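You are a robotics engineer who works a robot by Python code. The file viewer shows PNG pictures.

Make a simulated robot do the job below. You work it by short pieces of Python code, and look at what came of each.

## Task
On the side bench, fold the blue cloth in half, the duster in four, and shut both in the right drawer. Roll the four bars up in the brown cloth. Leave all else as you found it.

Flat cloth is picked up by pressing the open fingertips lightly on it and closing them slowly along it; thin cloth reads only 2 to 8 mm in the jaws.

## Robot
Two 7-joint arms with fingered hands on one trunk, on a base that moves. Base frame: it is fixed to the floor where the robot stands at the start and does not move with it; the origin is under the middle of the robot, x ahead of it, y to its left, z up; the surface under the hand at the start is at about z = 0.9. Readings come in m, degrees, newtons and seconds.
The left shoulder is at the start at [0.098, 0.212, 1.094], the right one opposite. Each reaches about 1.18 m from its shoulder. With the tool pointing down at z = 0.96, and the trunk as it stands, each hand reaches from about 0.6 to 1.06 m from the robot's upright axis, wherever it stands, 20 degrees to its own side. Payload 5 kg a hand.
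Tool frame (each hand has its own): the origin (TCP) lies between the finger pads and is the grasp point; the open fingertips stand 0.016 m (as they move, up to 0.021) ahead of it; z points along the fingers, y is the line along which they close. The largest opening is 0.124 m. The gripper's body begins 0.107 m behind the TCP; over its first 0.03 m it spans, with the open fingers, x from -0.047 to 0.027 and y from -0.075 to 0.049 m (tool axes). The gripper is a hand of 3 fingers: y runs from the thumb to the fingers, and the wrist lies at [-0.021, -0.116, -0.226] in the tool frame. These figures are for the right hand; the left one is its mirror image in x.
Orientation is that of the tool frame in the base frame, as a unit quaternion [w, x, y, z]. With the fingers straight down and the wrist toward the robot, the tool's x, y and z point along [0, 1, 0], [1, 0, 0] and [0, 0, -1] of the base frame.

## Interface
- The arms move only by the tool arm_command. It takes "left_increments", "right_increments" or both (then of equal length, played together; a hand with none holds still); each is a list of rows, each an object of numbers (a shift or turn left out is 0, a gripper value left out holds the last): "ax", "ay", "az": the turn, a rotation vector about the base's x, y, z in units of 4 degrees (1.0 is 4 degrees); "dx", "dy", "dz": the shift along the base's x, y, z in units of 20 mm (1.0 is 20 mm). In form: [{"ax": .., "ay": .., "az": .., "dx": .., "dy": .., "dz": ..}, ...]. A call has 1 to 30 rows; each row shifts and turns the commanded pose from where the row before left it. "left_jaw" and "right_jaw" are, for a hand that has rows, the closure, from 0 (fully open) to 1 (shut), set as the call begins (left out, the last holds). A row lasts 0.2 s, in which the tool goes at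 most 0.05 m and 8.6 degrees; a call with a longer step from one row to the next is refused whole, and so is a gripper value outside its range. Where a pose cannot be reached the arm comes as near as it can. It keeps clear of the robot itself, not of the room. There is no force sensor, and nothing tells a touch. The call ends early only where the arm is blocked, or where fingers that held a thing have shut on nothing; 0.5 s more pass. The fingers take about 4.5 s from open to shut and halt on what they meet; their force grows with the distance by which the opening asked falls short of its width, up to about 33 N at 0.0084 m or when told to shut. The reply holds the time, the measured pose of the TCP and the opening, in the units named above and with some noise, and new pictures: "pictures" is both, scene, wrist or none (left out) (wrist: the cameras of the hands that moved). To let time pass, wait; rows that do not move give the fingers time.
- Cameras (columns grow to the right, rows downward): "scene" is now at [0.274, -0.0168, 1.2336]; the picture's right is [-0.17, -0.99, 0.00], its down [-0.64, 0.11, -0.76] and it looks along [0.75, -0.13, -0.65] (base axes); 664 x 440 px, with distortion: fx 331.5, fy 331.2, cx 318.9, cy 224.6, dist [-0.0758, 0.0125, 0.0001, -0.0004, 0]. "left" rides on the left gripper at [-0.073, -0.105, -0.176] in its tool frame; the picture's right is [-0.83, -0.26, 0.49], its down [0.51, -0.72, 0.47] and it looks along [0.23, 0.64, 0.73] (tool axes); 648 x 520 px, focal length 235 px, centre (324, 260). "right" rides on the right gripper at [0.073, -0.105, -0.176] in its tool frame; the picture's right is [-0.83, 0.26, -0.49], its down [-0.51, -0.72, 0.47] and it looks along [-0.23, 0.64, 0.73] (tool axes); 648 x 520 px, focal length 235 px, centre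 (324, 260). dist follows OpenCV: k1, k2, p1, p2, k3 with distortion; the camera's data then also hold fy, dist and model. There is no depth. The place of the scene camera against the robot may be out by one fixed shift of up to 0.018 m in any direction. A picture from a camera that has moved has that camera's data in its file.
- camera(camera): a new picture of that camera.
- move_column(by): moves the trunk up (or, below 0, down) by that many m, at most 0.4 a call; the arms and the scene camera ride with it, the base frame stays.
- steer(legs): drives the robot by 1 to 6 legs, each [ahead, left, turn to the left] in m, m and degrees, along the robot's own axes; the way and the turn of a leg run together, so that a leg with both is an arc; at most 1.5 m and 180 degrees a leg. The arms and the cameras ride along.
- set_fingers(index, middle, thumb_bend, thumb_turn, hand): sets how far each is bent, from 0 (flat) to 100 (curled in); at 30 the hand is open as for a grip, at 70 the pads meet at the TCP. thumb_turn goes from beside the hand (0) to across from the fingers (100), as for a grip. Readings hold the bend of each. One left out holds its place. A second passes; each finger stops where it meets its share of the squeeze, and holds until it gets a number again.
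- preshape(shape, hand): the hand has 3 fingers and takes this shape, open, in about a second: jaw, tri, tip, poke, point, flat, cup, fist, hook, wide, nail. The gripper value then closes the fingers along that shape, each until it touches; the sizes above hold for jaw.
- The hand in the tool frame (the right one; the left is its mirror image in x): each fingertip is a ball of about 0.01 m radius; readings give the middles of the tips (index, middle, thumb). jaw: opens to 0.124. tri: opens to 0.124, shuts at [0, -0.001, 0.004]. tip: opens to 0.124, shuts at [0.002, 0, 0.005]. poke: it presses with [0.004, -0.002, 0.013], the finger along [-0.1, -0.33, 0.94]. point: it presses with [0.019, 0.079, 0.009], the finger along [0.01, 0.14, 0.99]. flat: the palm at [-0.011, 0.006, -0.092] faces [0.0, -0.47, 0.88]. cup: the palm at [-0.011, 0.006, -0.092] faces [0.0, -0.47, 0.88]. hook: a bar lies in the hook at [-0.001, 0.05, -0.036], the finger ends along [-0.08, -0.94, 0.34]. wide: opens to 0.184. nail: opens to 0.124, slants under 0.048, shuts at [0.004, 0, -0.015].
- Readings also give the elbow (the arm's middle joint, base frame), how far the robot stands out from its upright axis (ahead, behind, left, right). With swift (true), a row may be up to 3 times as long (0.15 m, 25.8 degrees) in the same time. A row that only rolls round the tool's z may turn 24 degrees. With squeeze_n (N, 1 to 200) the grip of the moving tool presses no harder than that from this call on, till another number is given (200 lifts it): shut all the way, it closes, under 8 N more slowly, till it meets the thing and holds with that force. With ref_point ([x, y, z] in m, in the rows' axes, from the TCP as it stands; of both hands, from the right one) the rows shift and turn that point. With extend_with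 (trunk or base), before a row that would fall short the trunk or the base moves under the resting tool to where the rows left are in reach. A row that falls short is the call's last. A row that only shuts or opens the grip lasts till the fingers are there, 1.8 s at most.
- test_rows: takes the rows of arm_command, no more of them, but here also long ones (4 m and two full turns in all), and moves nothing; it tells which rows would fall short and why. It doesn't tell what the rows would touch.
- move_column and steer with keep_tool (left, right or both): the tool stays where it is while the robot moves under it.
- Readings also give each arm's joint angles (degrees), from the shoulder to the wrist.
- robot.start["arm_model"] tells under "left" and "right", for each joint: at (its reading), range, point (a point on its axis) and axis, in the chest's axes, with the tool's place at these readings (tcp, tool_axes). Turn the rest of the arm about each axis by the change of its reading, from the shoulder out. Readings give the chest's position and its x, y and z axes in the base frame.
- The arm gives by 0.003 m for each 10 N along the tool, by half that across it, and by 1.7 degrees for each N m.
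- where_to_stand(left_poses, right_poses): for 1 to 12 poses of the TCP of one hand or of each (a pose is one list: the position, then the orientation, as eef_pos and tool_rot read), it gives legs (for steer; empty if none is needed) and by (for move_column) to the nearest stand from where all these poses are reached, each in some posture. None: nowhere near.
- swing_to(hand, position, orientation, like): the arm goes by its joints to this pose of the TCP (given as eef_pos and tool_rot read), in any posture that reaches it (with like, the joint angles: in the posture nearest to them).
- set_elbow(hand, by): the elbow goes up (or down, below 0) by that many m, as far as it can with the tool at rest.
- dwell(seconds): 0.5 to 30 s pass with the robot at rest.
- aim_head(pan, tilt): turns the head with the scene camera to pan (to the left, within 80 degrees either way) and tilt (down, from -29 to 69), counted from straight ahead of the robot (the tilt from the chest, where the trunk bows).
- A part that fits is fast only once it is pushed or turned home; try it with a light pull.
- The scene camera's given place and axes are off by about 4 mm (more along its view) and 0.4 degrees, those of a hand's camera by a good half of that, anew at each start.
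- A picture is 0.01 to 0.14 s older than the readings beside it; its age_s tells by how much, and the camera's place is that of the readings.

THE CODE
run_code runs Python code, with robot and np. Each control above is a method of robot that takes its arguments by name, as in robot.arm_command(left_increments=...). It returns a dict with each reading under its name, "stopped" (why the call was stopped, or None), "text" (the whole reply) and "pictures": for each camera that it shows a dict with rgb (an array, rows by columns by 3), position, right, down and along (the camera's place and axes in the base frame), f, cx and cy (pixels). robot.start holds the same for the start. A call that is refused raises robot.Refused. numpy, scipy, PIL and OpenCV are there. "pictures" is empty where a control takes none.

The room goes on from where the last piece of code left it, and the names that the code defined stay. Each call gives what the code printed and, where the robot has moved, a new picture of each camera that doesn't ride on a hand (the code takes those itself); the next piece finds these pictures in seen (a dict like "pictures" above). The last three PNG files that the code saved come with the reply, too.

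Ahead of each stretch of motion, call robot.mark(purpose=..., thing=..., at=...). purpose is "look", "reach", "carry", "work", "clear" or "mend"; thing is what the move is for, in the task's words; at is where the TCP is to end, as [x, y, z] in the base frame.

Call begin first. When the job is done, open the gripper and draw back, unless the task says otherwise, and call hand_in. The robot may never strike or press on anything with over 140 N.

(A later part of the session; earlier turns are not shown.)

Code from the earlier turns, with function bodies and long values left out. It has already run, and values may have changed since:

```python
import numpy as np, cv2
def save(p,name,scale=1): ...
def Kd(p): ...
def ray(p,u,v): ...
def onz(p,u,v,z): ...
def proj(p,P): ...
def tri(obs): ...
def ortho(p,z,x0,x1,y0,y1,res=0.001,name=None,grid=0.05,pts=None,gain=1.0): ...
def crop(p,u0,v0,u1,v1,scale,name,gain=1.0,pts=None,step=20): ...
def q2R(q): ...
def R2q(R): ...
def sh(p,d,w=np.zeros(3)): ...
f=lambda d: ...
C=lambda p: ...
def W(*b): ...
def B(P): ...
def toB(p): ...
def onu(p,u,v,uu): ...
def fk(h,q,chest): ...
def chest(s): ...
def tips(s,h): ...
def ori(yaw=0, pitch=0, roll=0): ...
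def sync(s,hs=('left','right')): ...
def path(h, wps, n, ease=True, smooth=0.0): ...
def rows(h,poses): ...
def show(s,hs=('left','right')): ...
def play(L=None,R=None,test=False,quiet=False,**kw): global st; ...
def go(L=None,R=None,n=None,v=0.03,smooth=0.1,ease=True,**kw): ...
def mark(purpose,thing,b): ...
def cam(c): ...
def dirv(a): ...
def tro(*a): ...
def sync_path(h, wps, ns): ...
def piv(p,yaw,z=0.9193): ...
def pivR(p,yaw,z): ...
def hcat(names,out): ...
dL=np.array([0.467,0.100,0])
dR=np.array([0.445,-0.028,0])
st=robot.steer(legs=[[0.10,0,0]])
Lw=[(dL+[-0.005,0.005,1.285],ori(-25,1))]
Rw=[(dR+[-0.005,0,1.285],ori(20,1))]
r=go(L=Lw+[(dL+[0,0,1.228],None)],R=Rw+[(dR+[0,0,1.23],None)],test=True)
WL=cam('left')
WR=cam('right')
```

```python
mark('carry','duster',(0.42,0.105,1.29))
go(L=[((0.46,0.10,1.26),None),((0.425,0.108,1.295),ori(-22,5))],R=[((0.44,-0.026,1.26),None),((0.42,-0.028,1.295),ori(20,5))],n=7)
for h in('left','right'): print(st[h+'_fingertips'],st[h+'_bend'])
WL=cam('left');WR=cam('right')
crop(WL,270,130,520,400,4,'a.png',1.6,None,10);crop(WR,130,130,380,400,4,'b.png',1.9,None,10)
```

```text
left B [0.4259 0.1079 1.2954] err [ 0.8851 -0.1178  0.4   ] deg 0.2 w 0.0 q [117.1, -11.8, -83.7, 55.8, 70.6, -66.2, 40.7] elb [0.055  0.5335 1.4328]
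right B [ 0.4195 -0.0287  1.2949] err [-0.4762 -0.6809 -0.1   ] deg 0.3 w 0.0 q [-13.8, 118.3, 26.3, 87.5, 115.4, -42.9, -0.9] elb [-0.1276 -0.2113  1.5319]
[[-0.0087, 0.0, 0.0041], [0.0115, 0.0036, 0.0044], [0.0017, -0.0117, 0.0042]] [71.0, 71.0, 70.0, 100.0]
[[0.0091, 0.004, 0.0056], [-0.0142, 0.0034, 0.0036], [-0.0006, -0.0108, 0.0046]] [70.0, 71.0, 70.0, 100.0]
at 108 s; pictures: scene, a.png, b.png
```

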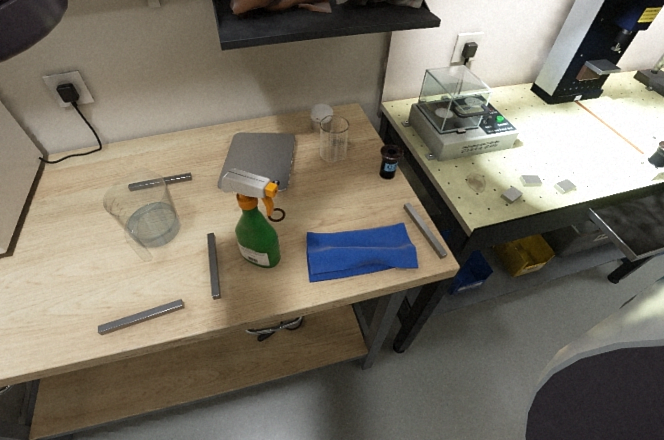

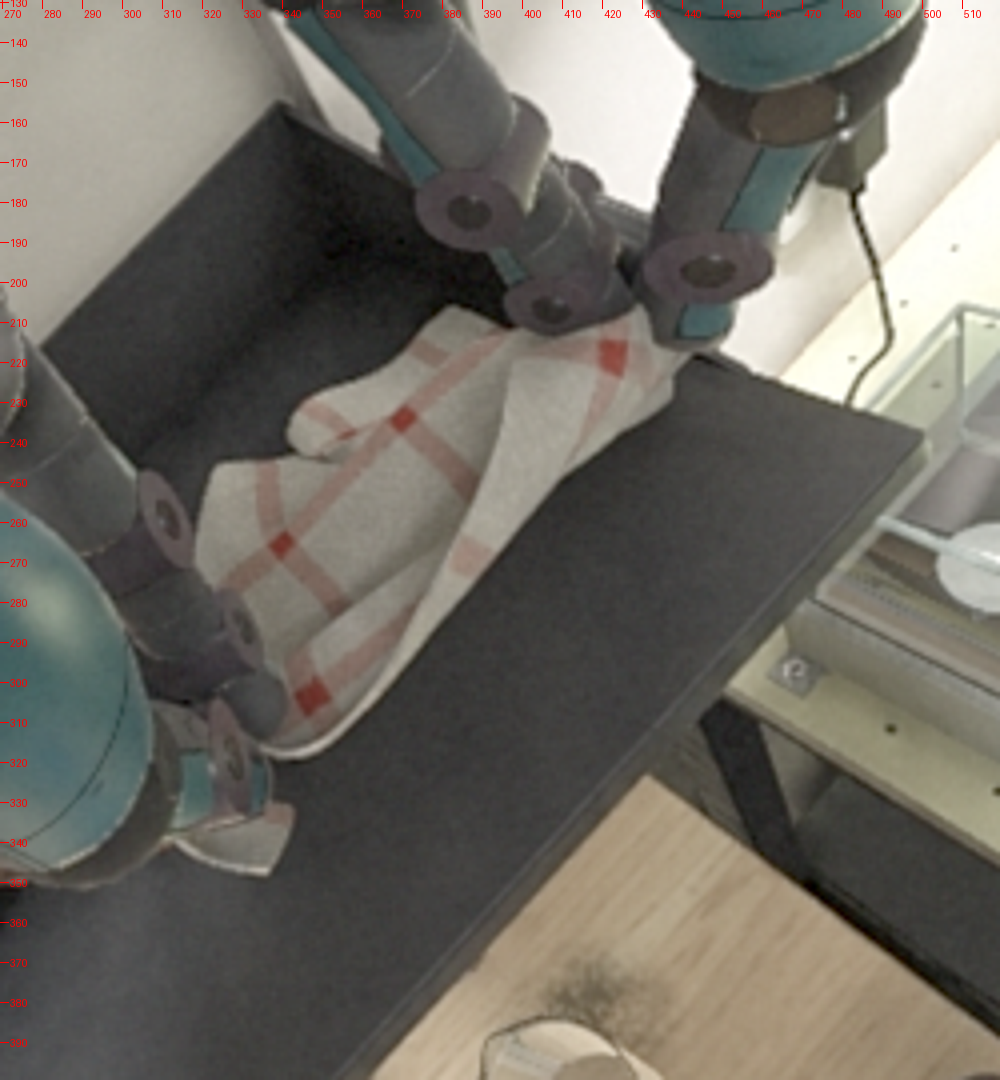

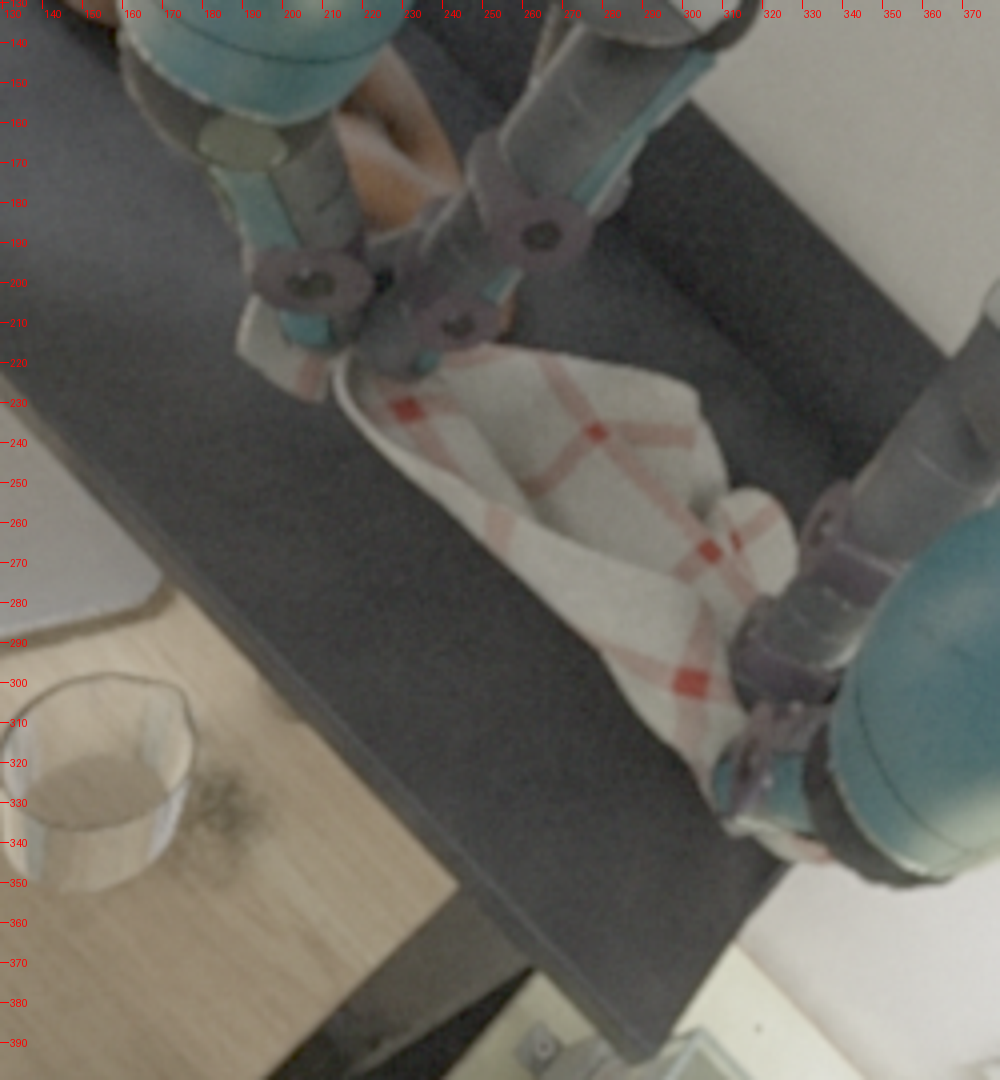

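```python
mark('carry','duster',(0.17,0.21,1.40))
Lw=[((0.34,0.12,1.35),ori(-22,15)),((0.17,0.21,1.40),ori(-22,25))];Rw=[((0.34,-0.02,1.35),ori(22,15)),((0.17,0.068,1.40),ori(24,25))]
r=go(L=Lw,R=Rw,n=14,test=True)
if 'every row' in r['text']:
    go(L=Lw,R=Rw,n=14)
    WL=cam('left');WR=cam('right');S=cam('scene')
    save(WL,'a.png',1.5);save(WR,'b.png',1.5)
```

```text
every row is in reach
left fingertips at the last pose, as now bent (base frame): [[0.643, -0.268, 1.397], [0.656, -0.253, 1.397], [0.64, -0.253, 1.392]]
right fingertips at the last pose, as now bent (base frame): [[0.626, -0.39, 1.397], [0.63, -0.412, 1.398], [0.614, -0.402, 1.392]]
left B [0.1695 0.21   1.4   ] err [-0.4918  0.0395  0.    ] deg 0.3 w 0.0 q [129.2, 14.6, -82.1, 117.5, 55.8, -75.9, 80.6] elb [-0.0002  0.7464  1.5299]
right B [0.1692 0.0678 1.4004] err [-0.8244 -0.1995  0.4   ] deg 0.3 w 0.0 q [31.0, 75.5, 29.3, 130.9, 81.4, -76.8, 24.6] elb [-0.2061 -0.2792  1.2472]
at 112 s; pictures: scene, a.png, b.png
```

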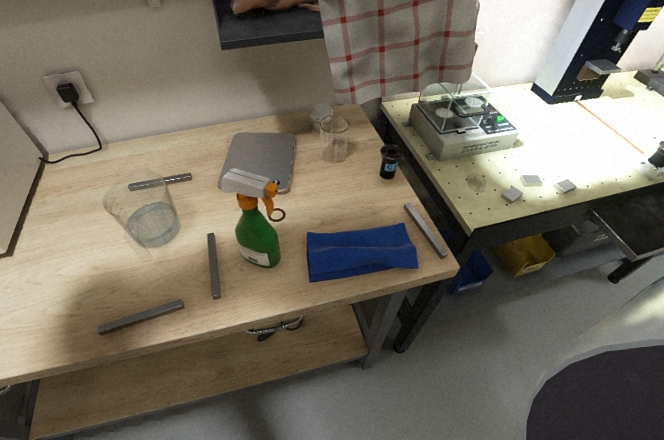

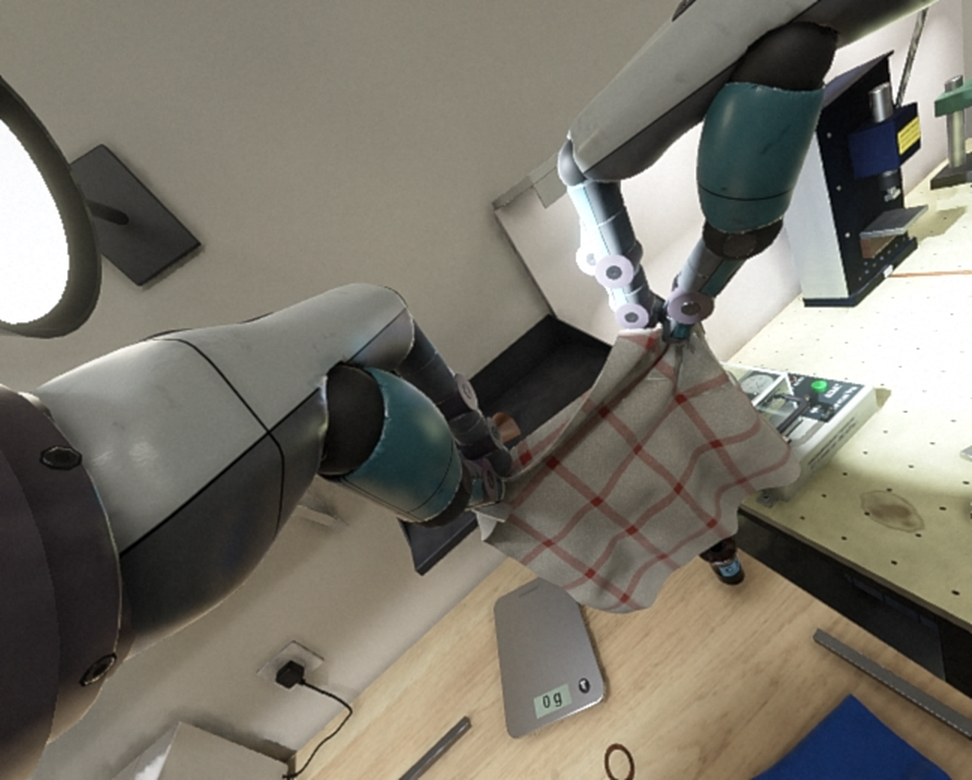

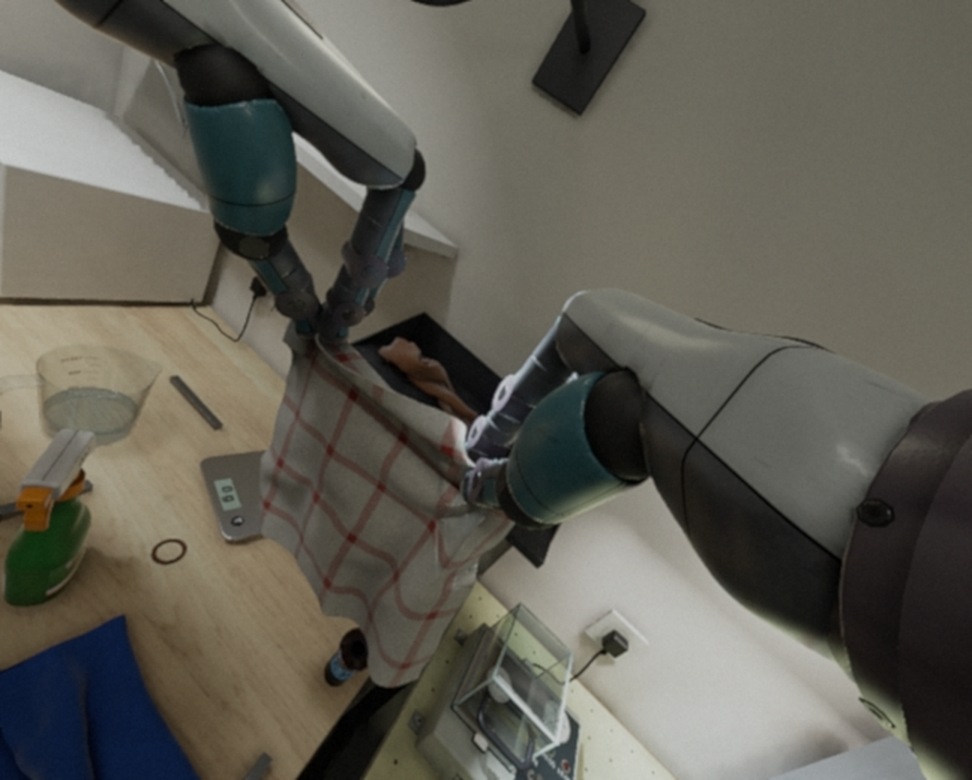

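```python
crop(WL,300,190,550,430,4.4,'a.png',1.4,None,10);crop(WR,160,190,380,480,3.8,'b.png',1.8,None,10)
print('bottom L',tri([(S,335,104),(WR,175,357)]),'x',tri([(S,350,91),(WL,416,400)]))
print('bottom R', tri([(S,470,80),(WL,533,312)]))
```

```text
bottom L (array([0.2022, 0.2012, 1.1552]), [0.0146, 0.0146]) x (array([0.1773, 0.1977, 1.2021]), [0.0013, 0.0013])
bottom R (array([0.1438, 0.0214, 1.2161]), [0.0001, 0.0001])
at 112 s; pictures: a.png, b.png
```

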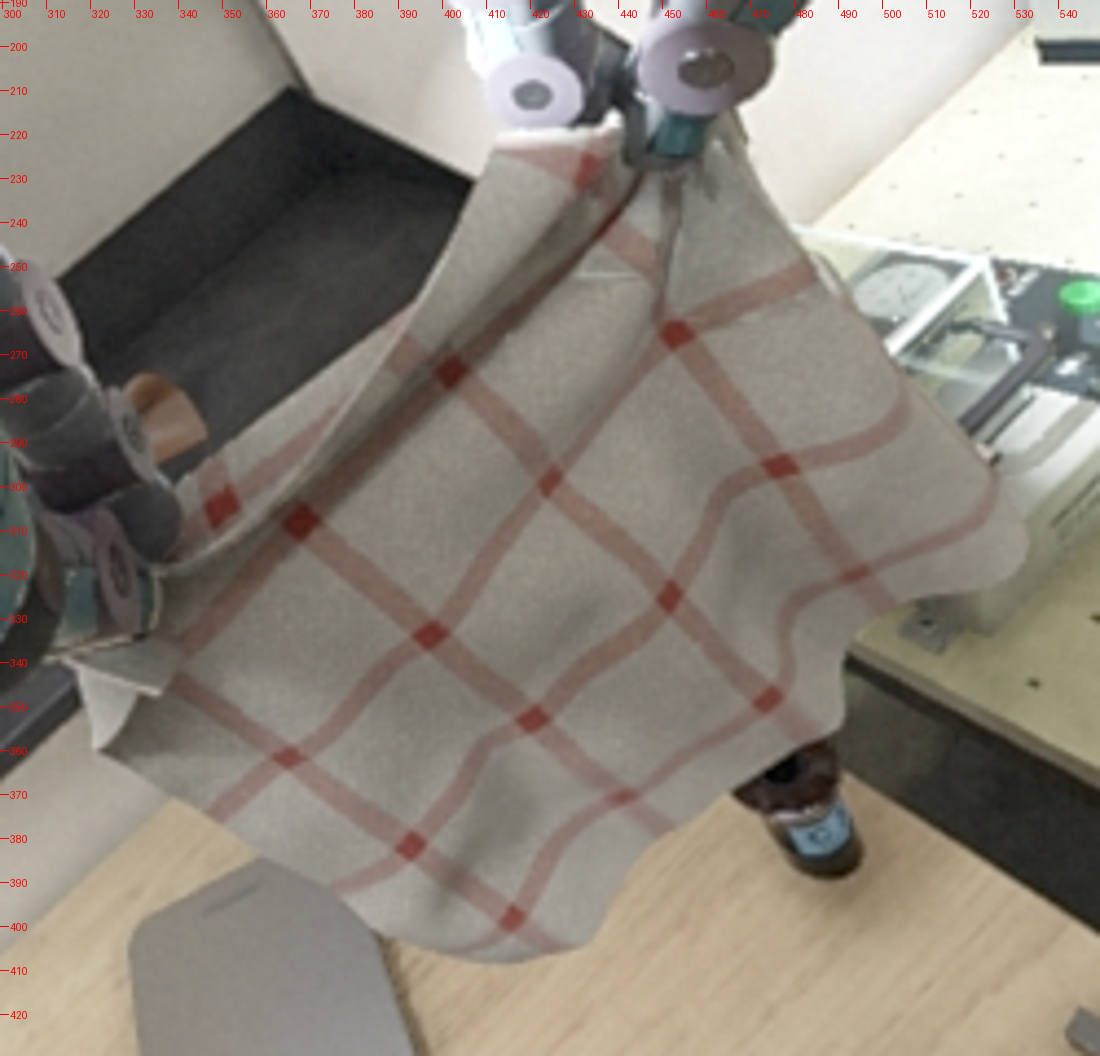

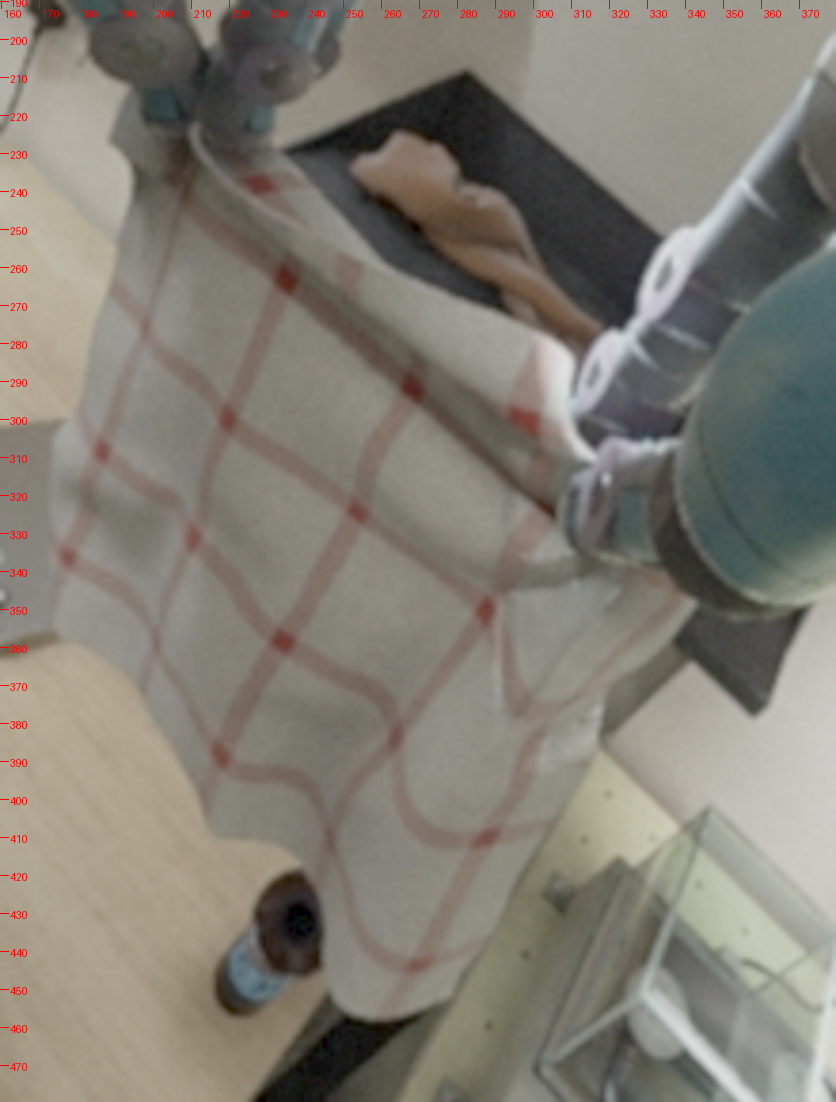

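```python
def base(s):
    x,y,h=s['robot x, y, heading'];b=B([x,y,0]);return b[0],b[1],h+9.58
def leg_to(u,v,hb=None):
    x,y,h=st['robot x, y, heading'];d=W(u,v,0)-np.array([x,y,0]);c,s_=np.cos(np.radians(h)),np.sin(np.radians(h))
    return [float(c*d[0]+s_*d[1]),float(-s_*d[0]+c*d[1]),0.0 if hb is None else float(hb-9.58-h)]
print(base(st),leg_to(-0.56,0.62))
mark('carry','duster',(0.02,0.455,1.40))
st=robot.steer(legs=[leg_to(-0.56,0.62)]);sync(st);print(base(st),st['stopped']);show(st)
st=robot.aim_head(pan=8,tilt=50)
S=cam('scene');SB0=S
ortho(S,0.9,-0.1,0.62,0.3,1.45,0.001,'a.png')
```

```text
(np.float64(-0.41334768247216036), np.float64(0.37544467421298455), 9.58) [-0.10390711996207609, 0.2655513510194711, 0.0]
(np.float64(-0.5550541623094227), np.float64(0.6207826728437135), 9.18) None
left B [0.0211 0.4559 1.4009] err [0. 0. 0.] deg 0.0 w 0.0 q [129.2, 14.6, -82.0, 117.4, 55.9, -76.0, 80.5] elb [-0.1463  0.9926  1.53  ]
right B [0.0203 0.3136 1.4008] err [0. 0. 0.] deg 0.0 w 0.0 q [31.0, 75.5, 29.3, 130.9, 81.4, -76.8, 24.5] elb [-0.3565 -0.0328  1.247 ]
at 117 s; pictures: scene, a.png
```

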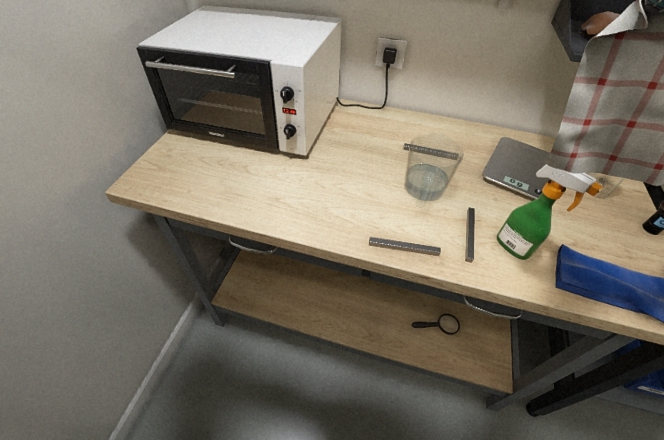

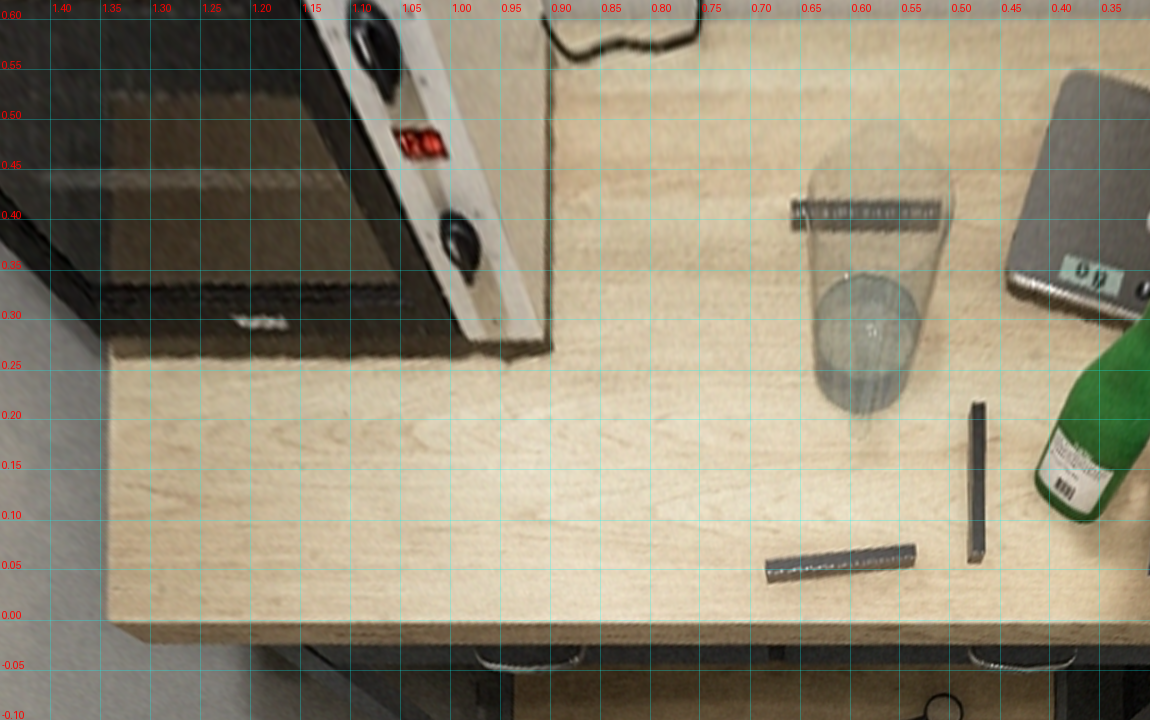

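```python
mark('carry','duster',(0.175,0.92,0.928))
L1=[((0.0,0.62,1.36),ori(-16,25)),((-0.04,0.88,1.20),ori(-10,25)),((-0.035,0.92,1.115),ori(-10,25))]
R1=[((0.0,0.478,1.36),ori(16,25)),((-0.04,0.738,1.20),ori(10,25)),((-0.035,0.778,1.115),ori(10,25))]
L2=[((0.07,0.92,1.02),None),((0.175,0.92,0.928),None)];R2=[((0.07,0.778,1.02),None),((0.175,0.778,0.928),None)]
r=go(L=L1+L2,R=R1+R2,n=30,test=True)
if 'every row' in r['text']:
    go(L=L1,R=R1,n=20)
    WL=cam('left');WR=cam('right');save(WL,'a.png',1.5);save(WR,'b.png',1.5)
```

```text
left hand would fall short: row 14, 15, 16 (row 14: joint 4 at its end (1 is at the shoulder); short by 0.037 m and 1.0 degrees; another posture of the arm reaches the last pose; with extend_with the robot looks for a place from which the rows are in reach)
right hand would fall short: row 8, 9, 10, 11, 12, 13, 14, 15, 16, 17, 18 (row 8: joint 4 at its end (1 is at the shoulder); short by 0.028 m and 1.0 degrees; another posture of the arm reaches the last pose; with extend_with the robot looks for a place from which the rows are in reach)
left fingertips at the last pose, as now bent (base frame): [[0.767, 0.432, 0.924], [0.78, 0.447, 0.924], [0.763, 0.446, 0.919]]
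right fingertips at the last pose, as now bent (base frame): [[0.751, 0.308, 0.924], [0.751, 0.285, 0.925], [0.737, 0.299, 0.919]]
at 117 s; pictures: scene
```

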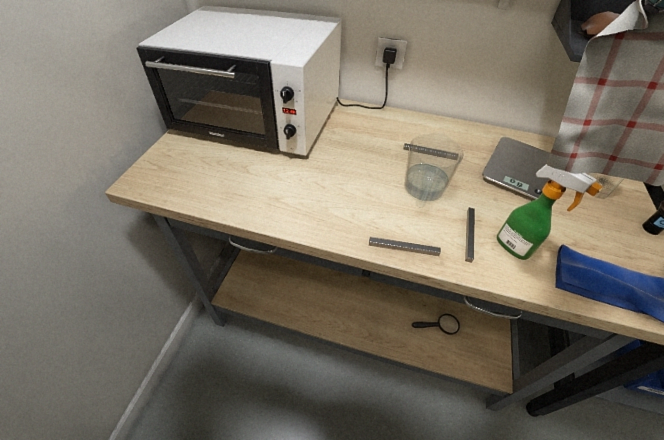

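```python
L1=[((0.09,0.64,1.38),ori(-17,10)),((0.06,0.88,1.24),ori(-17,5)),((-0.03,0.92,1.125),ori(-17,3))]
R1=[((0.09,0.498,1.38),ori(19,10)),((0.06,0.738,1.24),ori(17,5)),((-0.03,0.778,1.125),ori(17,3))]
L2=[((0.07,0.92,1.02),ori(-14,14)),((0.175,0.92,0.928),ori(-10,25))];R2=[((0.07,0.778,1.02),ori(14,14)),((0.175,0.778,0.928),ori(10,25))]
r=go(L=L1+L2,R=R1+R2,n=30,test=True)
if 'every row' in r['text']:
    go(L=L1,R=R1,n=20)
    WL=cam('left');WR=cam('right');save(WL,'a.png',1.5);save(WR,'b.png',1.5)
```

```text
every row is in reach
left fingertips at the last pose, as now bent (base frame): [[0.767, 0.432, 0.924], [0.78, 0.447, 0.924], [0.763, 0.446, 0.919]]
right fingertips at the last pose, as now bent (base frame): [[0.751, 0.308, 0.924], [0.751, 0.285, 0.925], [0.737, 0.299, 0.918]]
left B [-0.0301  0.919   1.1249] err [-0.0656 -0.9873 -0.1   ] deg 0.5 w 0.0 q [107.9, 71.5, -91.7, 133.0, 64.7, -57.7, 42.7] elb [-0.446   1.3039  1.3451]
right B [-0.0299  0.7782  1.1246] err [ 0.0757  0.1721 -0.4   ] deg 0.3 w 0.0 q [87.3, 26.0, -71.4, 129.8, 41.5, -105.5, 79.9] elb [-0.0404  0.3116  1.2089]
at 124 s; pictures: scene, a.png, b.png
```

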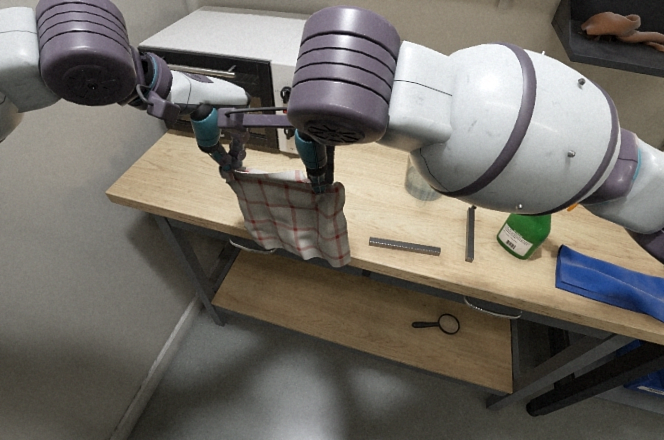

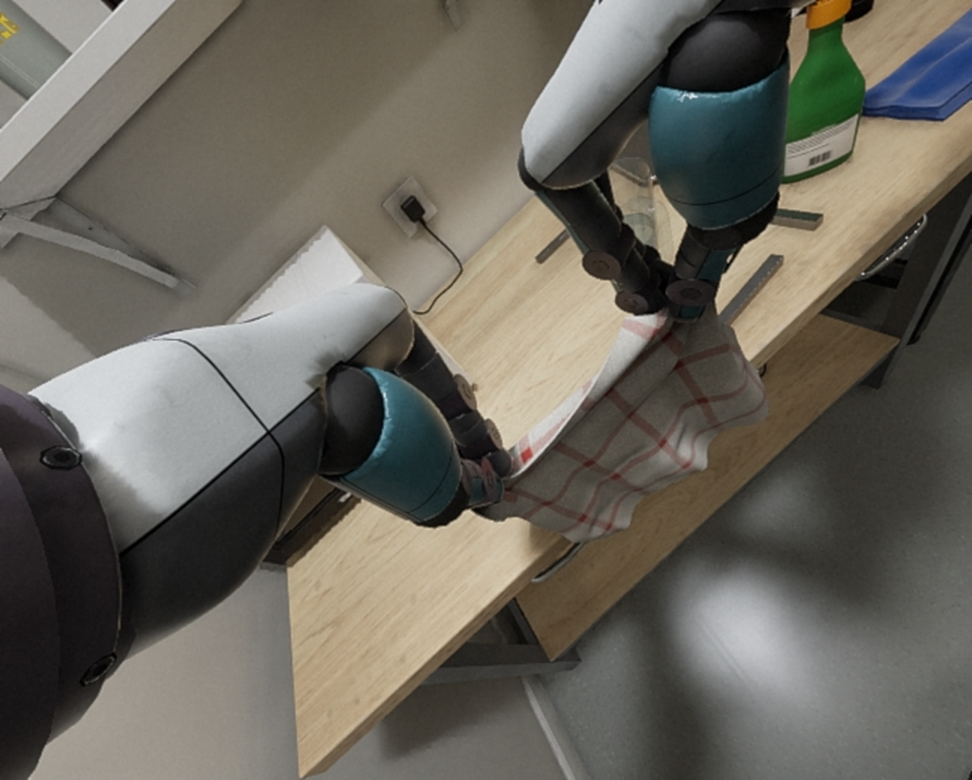

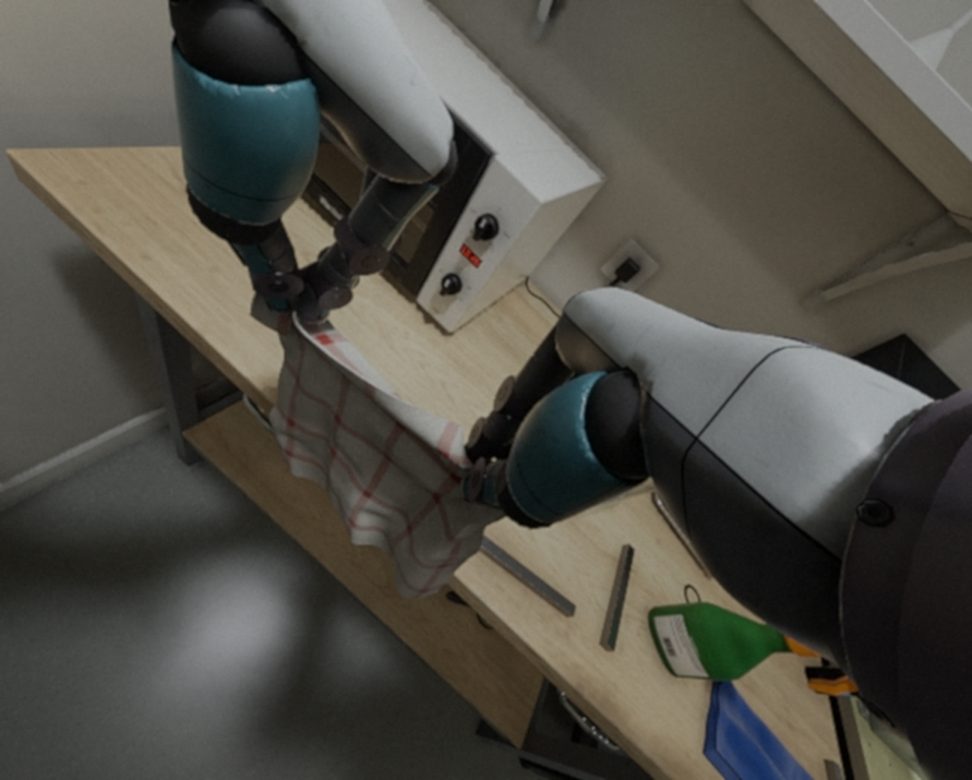

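```python
mark('carry','duster',(0.175,0.92,0.928))
L2=[((-0.01,0.92,1.095),ori(-16,5)),((0.08,0.92,1.01),ori(-14,14)),((0.178,0.92,0.928),ori(-10,25))];R2=[((-0.01,0.778,1.095),ori(16,5)),((0.08,0.778,1.01),ori(14,14)),((0.178,0.778,0.93),ori(10,25))]
go(L=L2,R=R2,n=18,smooth=0.05)
WL=cam('left');WR=cam('right');S=cam('scene');save(WL,'a.png',1.5);save(WR,'b.png',1.5)
```

```text
left B [0.1779 0.9187 0.9269] err [-0.1163 -1.2835 -1.1   ] deg 0.3 w 0.0 q [78.9, 54.4, -86.8, 105.5, 10.1, -34.4, 71.9] elb [-0.346   1.2448  1.1998]
right B [0.1773 0.778  0.9304] err [-0.6985 -0.0434  0.4   ] deg 0.2 w 0.0 q [75.9, 28.7, -85.2, 105.5, 0.5, -75.9, 85.3] elb [-0.0815  0.2852  1.1221]
at 128 s; pictures: scene, a.png, b.png
```

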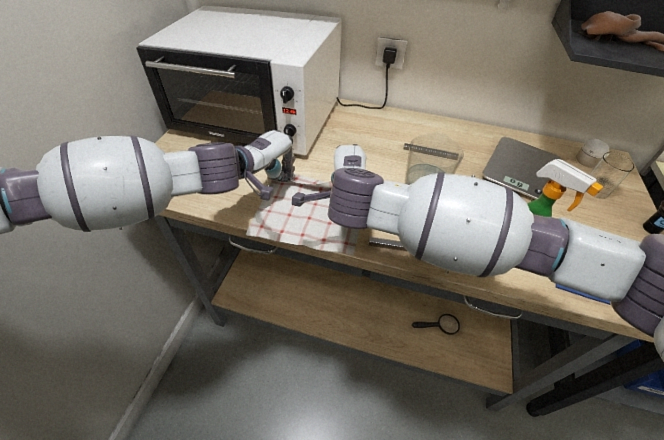

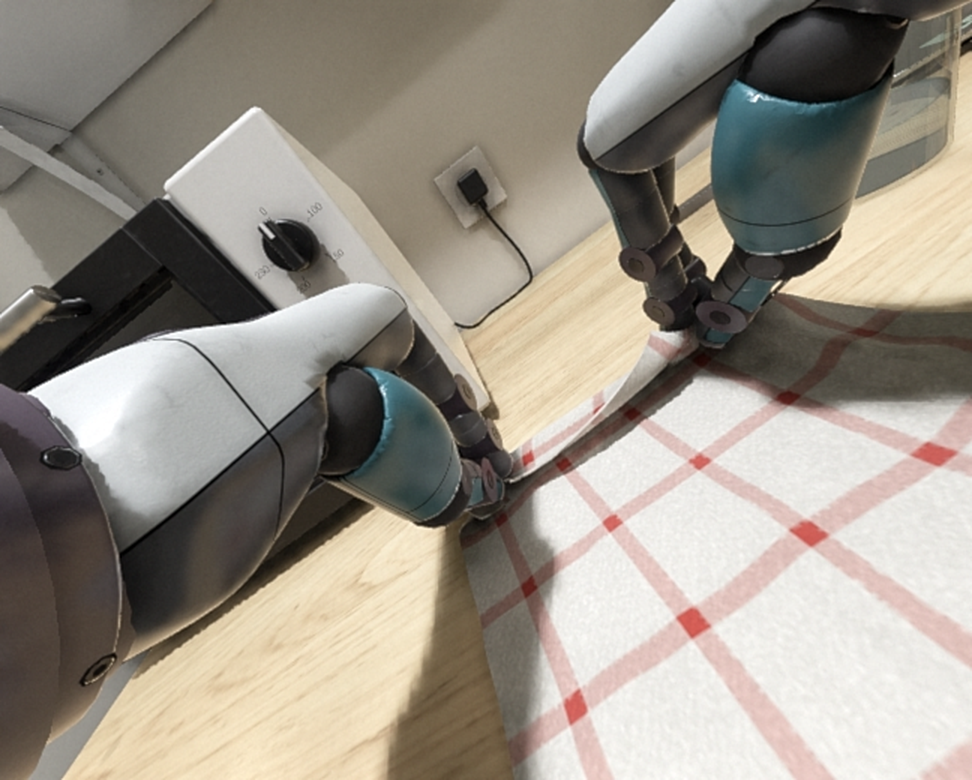

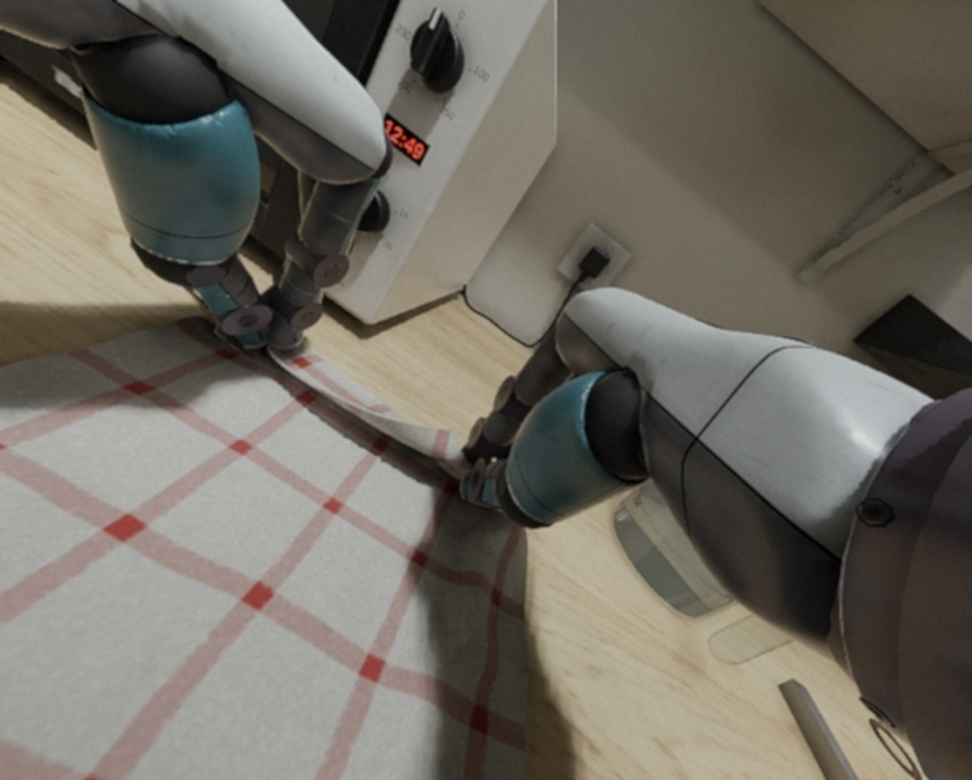

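```python
mark('clear','duster',(0.08,0.94,0.985))
go(L=[((0.182,0.92,0.937),None)],R=[((0.182,0.778,0.939),None)],n=7,left_jaw=0.66,right_jaw=0.66,quiet=True)
mark('reach','duster',(0.08,0.94,0.985))
go(L=[((0.17,0.922,0.98),ori(-10,18)),((0.085,0.94,0.985),ori(-8,0))],R=[((0.175,0.776,0.98),ori(10,18)),((0.085,0.75,0.985),ori(8,0))],n=10)
WL=cam('left');WR=cam('right');S=cam('scene')
ortho(WL,0.902,-0.08,0.26,0.66,1.02,0.0004,'a.png',gain=1.0,grid=0.02)
ortho(WR,0.902,-0.08,0.26,0.66,1.02,0.0004,'b.png',gain=1.4,grid=0.02)
```

```text
left B [0.086  0.9394 0.9852] err [ 0.9585 -0.5936  0.2   ] deg 0.3 w 0.0428 q [99.0, 58.8, -97.7, 113.8, 52.5, -52.1, 51.0] elb [-0.3488  1.2677  1.2998]
right B [0.0863 0.7488 0.9842] err [ 1.2842 -1.1975 -0.8   ] deg 0.2 w 0.0417 q [80.3, 30.4, -77.0, 113.9, 33.2, -91.1, 77.5] elb [-0.0676  0.2736  1.1588]
at 133 s; pictures: scene, a.png, b.png
```

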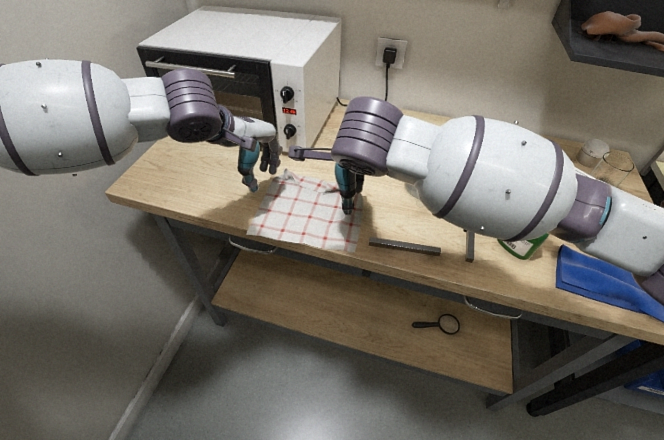

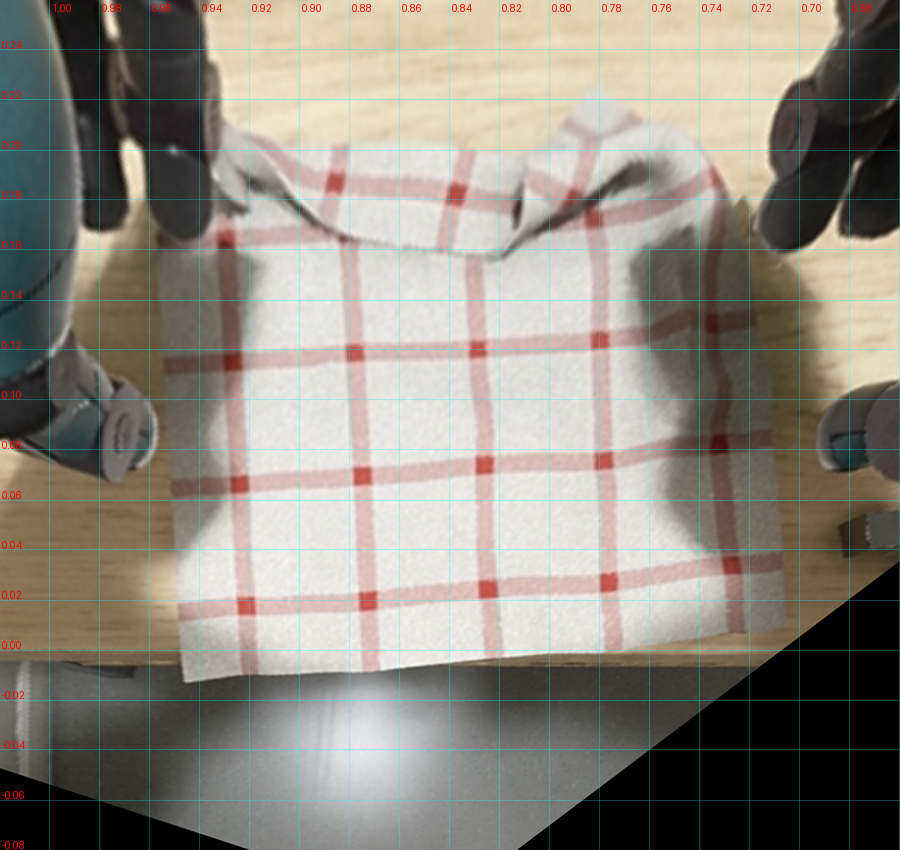

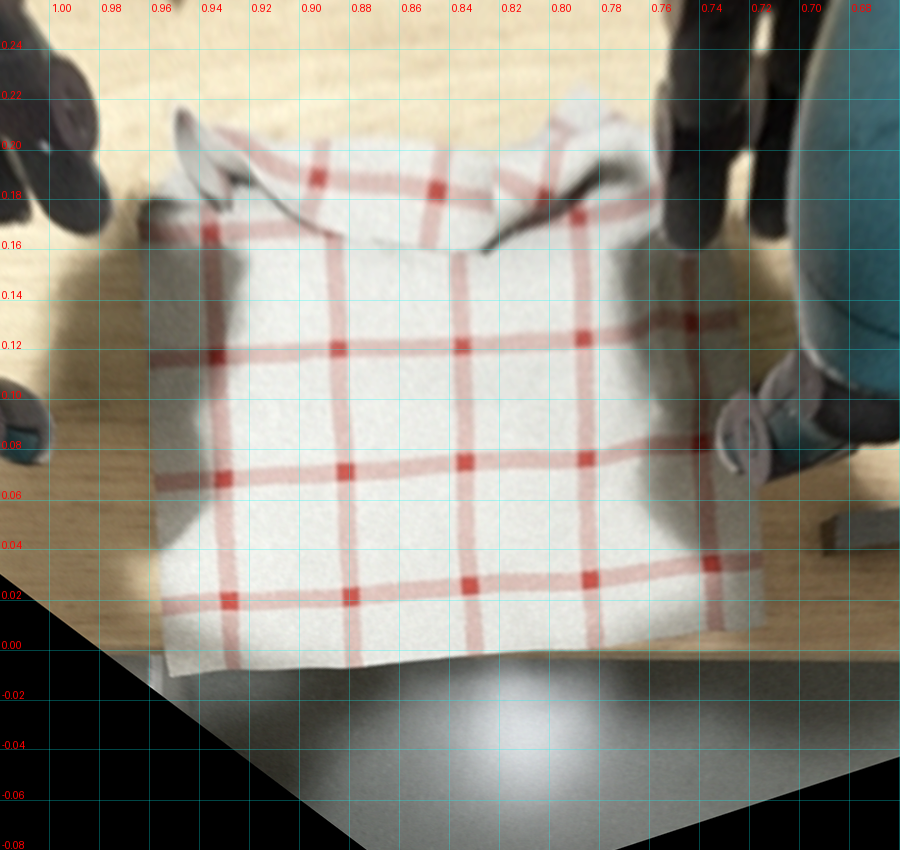

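```python
mL=np.array([0.111,0.927,0]);mR=np.array([0.1245,0.753,0])
mark('reach','duster',mL+[0,0,0.914])
go(L=[(mL+[0,0,0.94],ori(-1,0.5)),(mL+[-0.0005,0,0.9145],None)],R=[(mR+[0,0,0.94],ori(10,0.5)),(mR+[-0.0005,0.001,0.9155],None)],n=7)
for h in('left','right'): print(st[h+'_fingertips'],st[h+'_bend'],B(tips(st,h)))
WL=cam('left');WR=cam('right')
crop(WL,270,150,570,420,3.3,'a.png',1.0,None,10);crop(WR,80,150,380,420,3.3,'b.png',1.3,None,10)
```

```text
left B [0.1108 0.9262 0.9139] err [ 0.31   -0.8425 -0.6   ] deg 0.3 w 0.0428 q [92.8, 53.1, -98.5, 108.5, 41.6, -52.9, 63.4] elb [-0.3133  1.2433  1.2619]
right B [0.1246 0.7529 0.9152] err [ 0.63   -1.0581 -0.3   ] deg 0.3 w 0.0417 q [77.6, 29.8, -80.0, 105.7, 29.4, -81.2, 75.0] elb [-0.0762  0.2772  1.139 ]
[[-0.009, 0.0321, 0.0051], [0.0156, 0.0305, 0.0052], [0.0002, -0.032, 0.0042]] [56.0, 56.0, 56.0, 100.0] [[0.1428 0.9166 0.9091]
 [0.1416 0.9413 0.9091]
 [0.0789 0.9269 0.9093]]
[[0.0092, 0.0302, 0.0053], [-0.0161, 0.0315, 0.005], [-0.0002, -0.0319, 0.0047]] [57.0, 56.0, 57.0, 100.0] [[0.1529 0.7671 0.9101]
 [0.1584 0.7424 0.9104]
 [0.0933 0.7474 0.9103]]
at 135 s; pictures: scene, a.png, b.png
```

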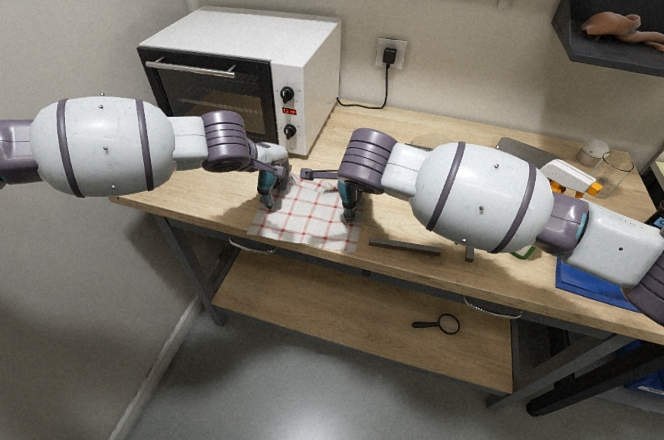

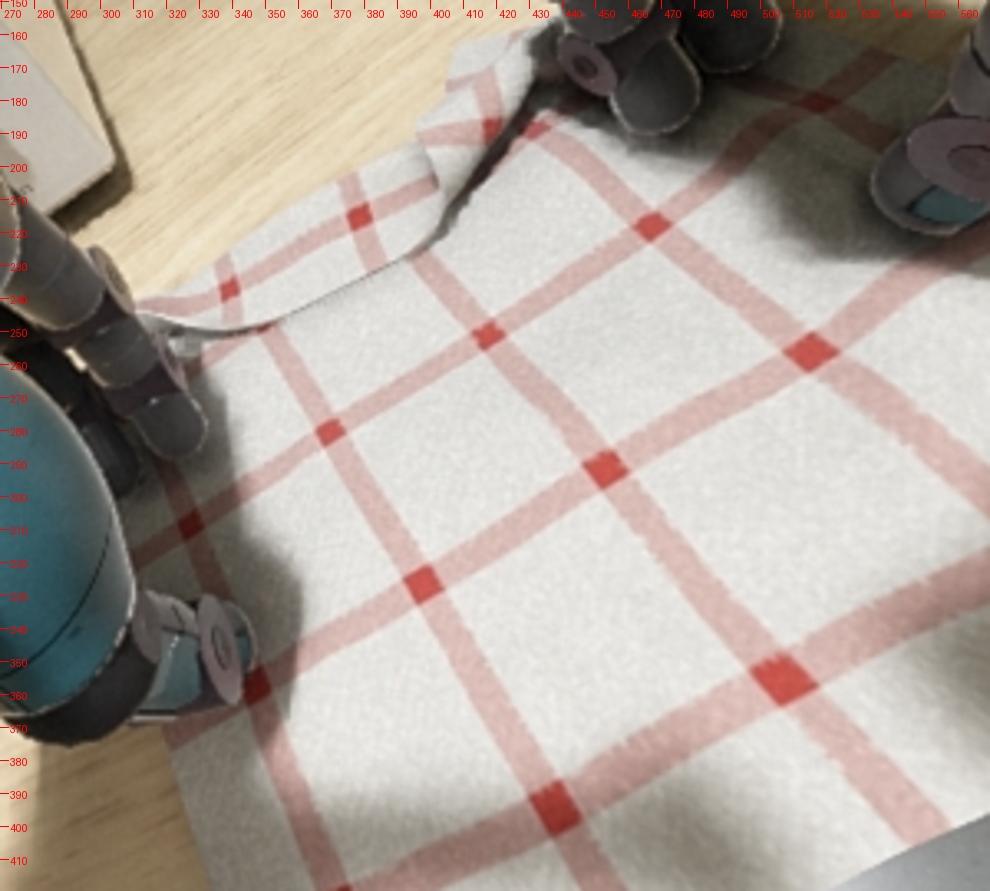

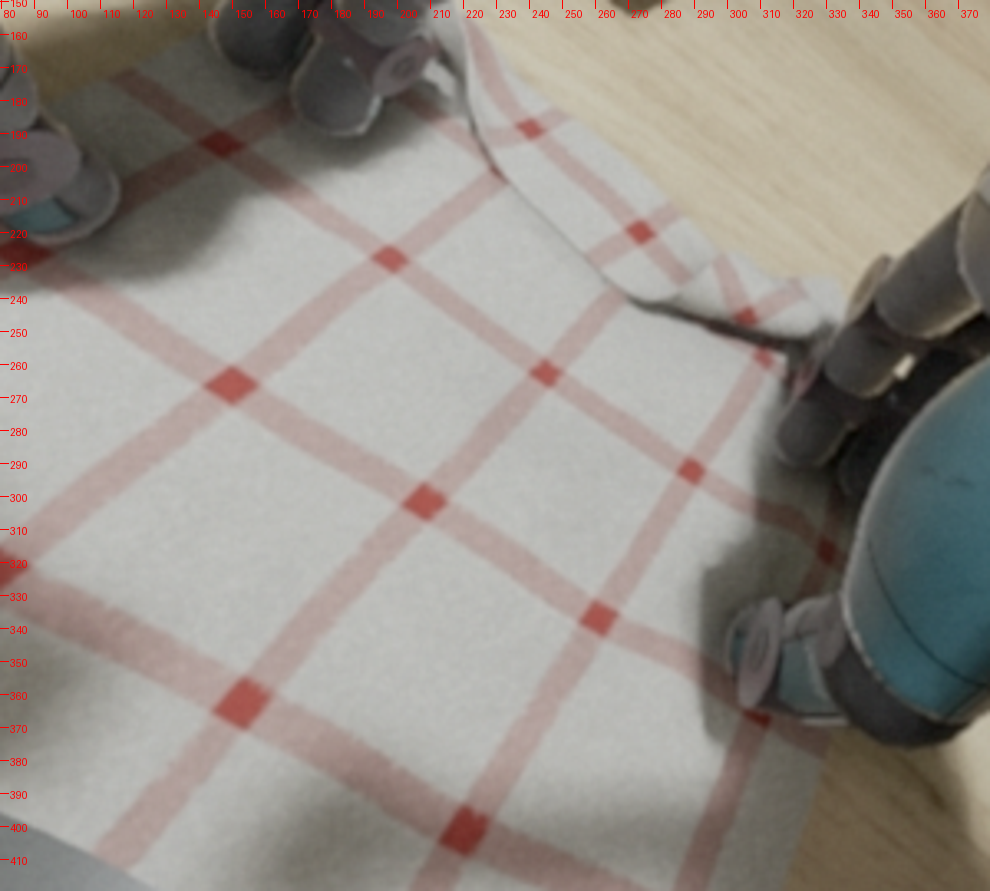

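```python
go(L=[(mL+[-0.0005,0,0.9115],None)],R=[(mR+[-0.0005,0.001,0.9125],None)],n=2)
for h in('left','right'): print(st[h+'_fingertips'],st[h+'_bend'])
```

```text
left B [0.111  0.9261 0.9135] err [ 0.5238 -0.9078  2.    ] deg 0.3 w 0.0428 q [92.7, 53.0, -98.5, 108.4, 41.6, -52.8, 63.4] elb [-0.3133  1.2433  1.2619]
right B [0.1245 0.753  0.9149] err [ 0.5148 -0.9762  2.4   ] deg 0.3 w 0.0421 q [77.5, 29.7, -80.0, 105.6, 29.5, -81.1, 75.0] elb [-0.0762  0.2772  1.139 ]
[[-0.009, 0.0321, 0.0051], [0.0156, 0.0305, 0.0052], [0.0002, -0.032, 0.0042]] [56.0, 56.0, 56.0, 100.0]
[[0.0092, 0.0302, 0.0053], [-0.0161, 0.0315, 0.005], [-0.0002, -0.0319, 0.0047]] [57.0, 56.0, 57.0, 100.0]
at 136 s; pictures: scene
```

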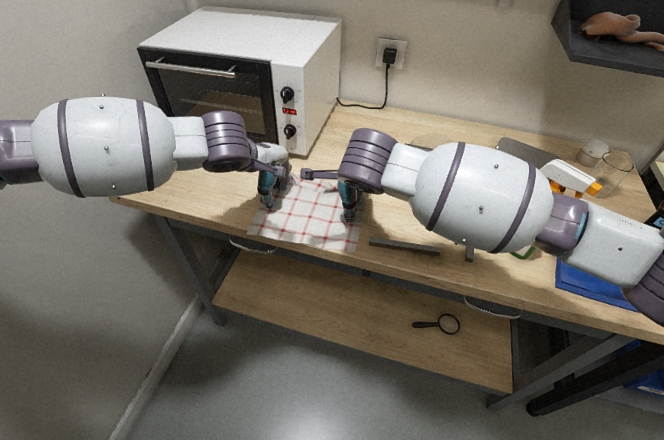

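```python
mark('work','duster',mL+[0,0,0.912])
play(sync_path('left',[(mL+[-0.0005,0,0.9115],ori(-1,-0.5))]*2,[1,8]),sync_path('right',[(mR+[-0.0005,0.001,0.9125],ori(10,-0.5))]*2,[1,8]),left_jaw=1,right_jaw=1)
for h in('left','right'): print(st[h+'_fingertips'],st[h+'_bend'])
WL=cam('left');WR=cam('right')
crop(WL,270,150,570,420,3.3,'a.png',1.0,None,10);crop(WR,80,150,380,420,3.3,'b.png',1.3,None,10)
```

```text
left B [0.1114 0.9252 0.9128] err [ 0.8708 -1.762   1.3   ] deg 0.3 w 0.0 q [93.0, 52.8, -98.5, 107.9, 43.2, -52.8, 62.5] elb [-0.3112  1.2424  1.2619]
right B [0.1258 0.7537 0.9159] err [ 1.8287 -0.3487  3.4   ] deg 0.5 w 0.0 q [77.7, 29.6, -79.7, 105.2, 30.1, -81.2, 74.6] elb [-0.0754  0.2793  1.139 ]
[[-0.0089, 0.0065, 0.0063], [0.015, 0.0069, 0.0044], [-0.0004, -0.0131, 0.0034]] [69.0, 71.0, 69.0, 100.0]
[[0.0093, 0.0082, 0.0062], [-0.0163, 0.0036, 0.0059], [0.0, -0.0108, 0.0052]] [68.0, 71.0, 70.0, 100.0]
at 138 s; pictures: scene, a.png, b.png
```

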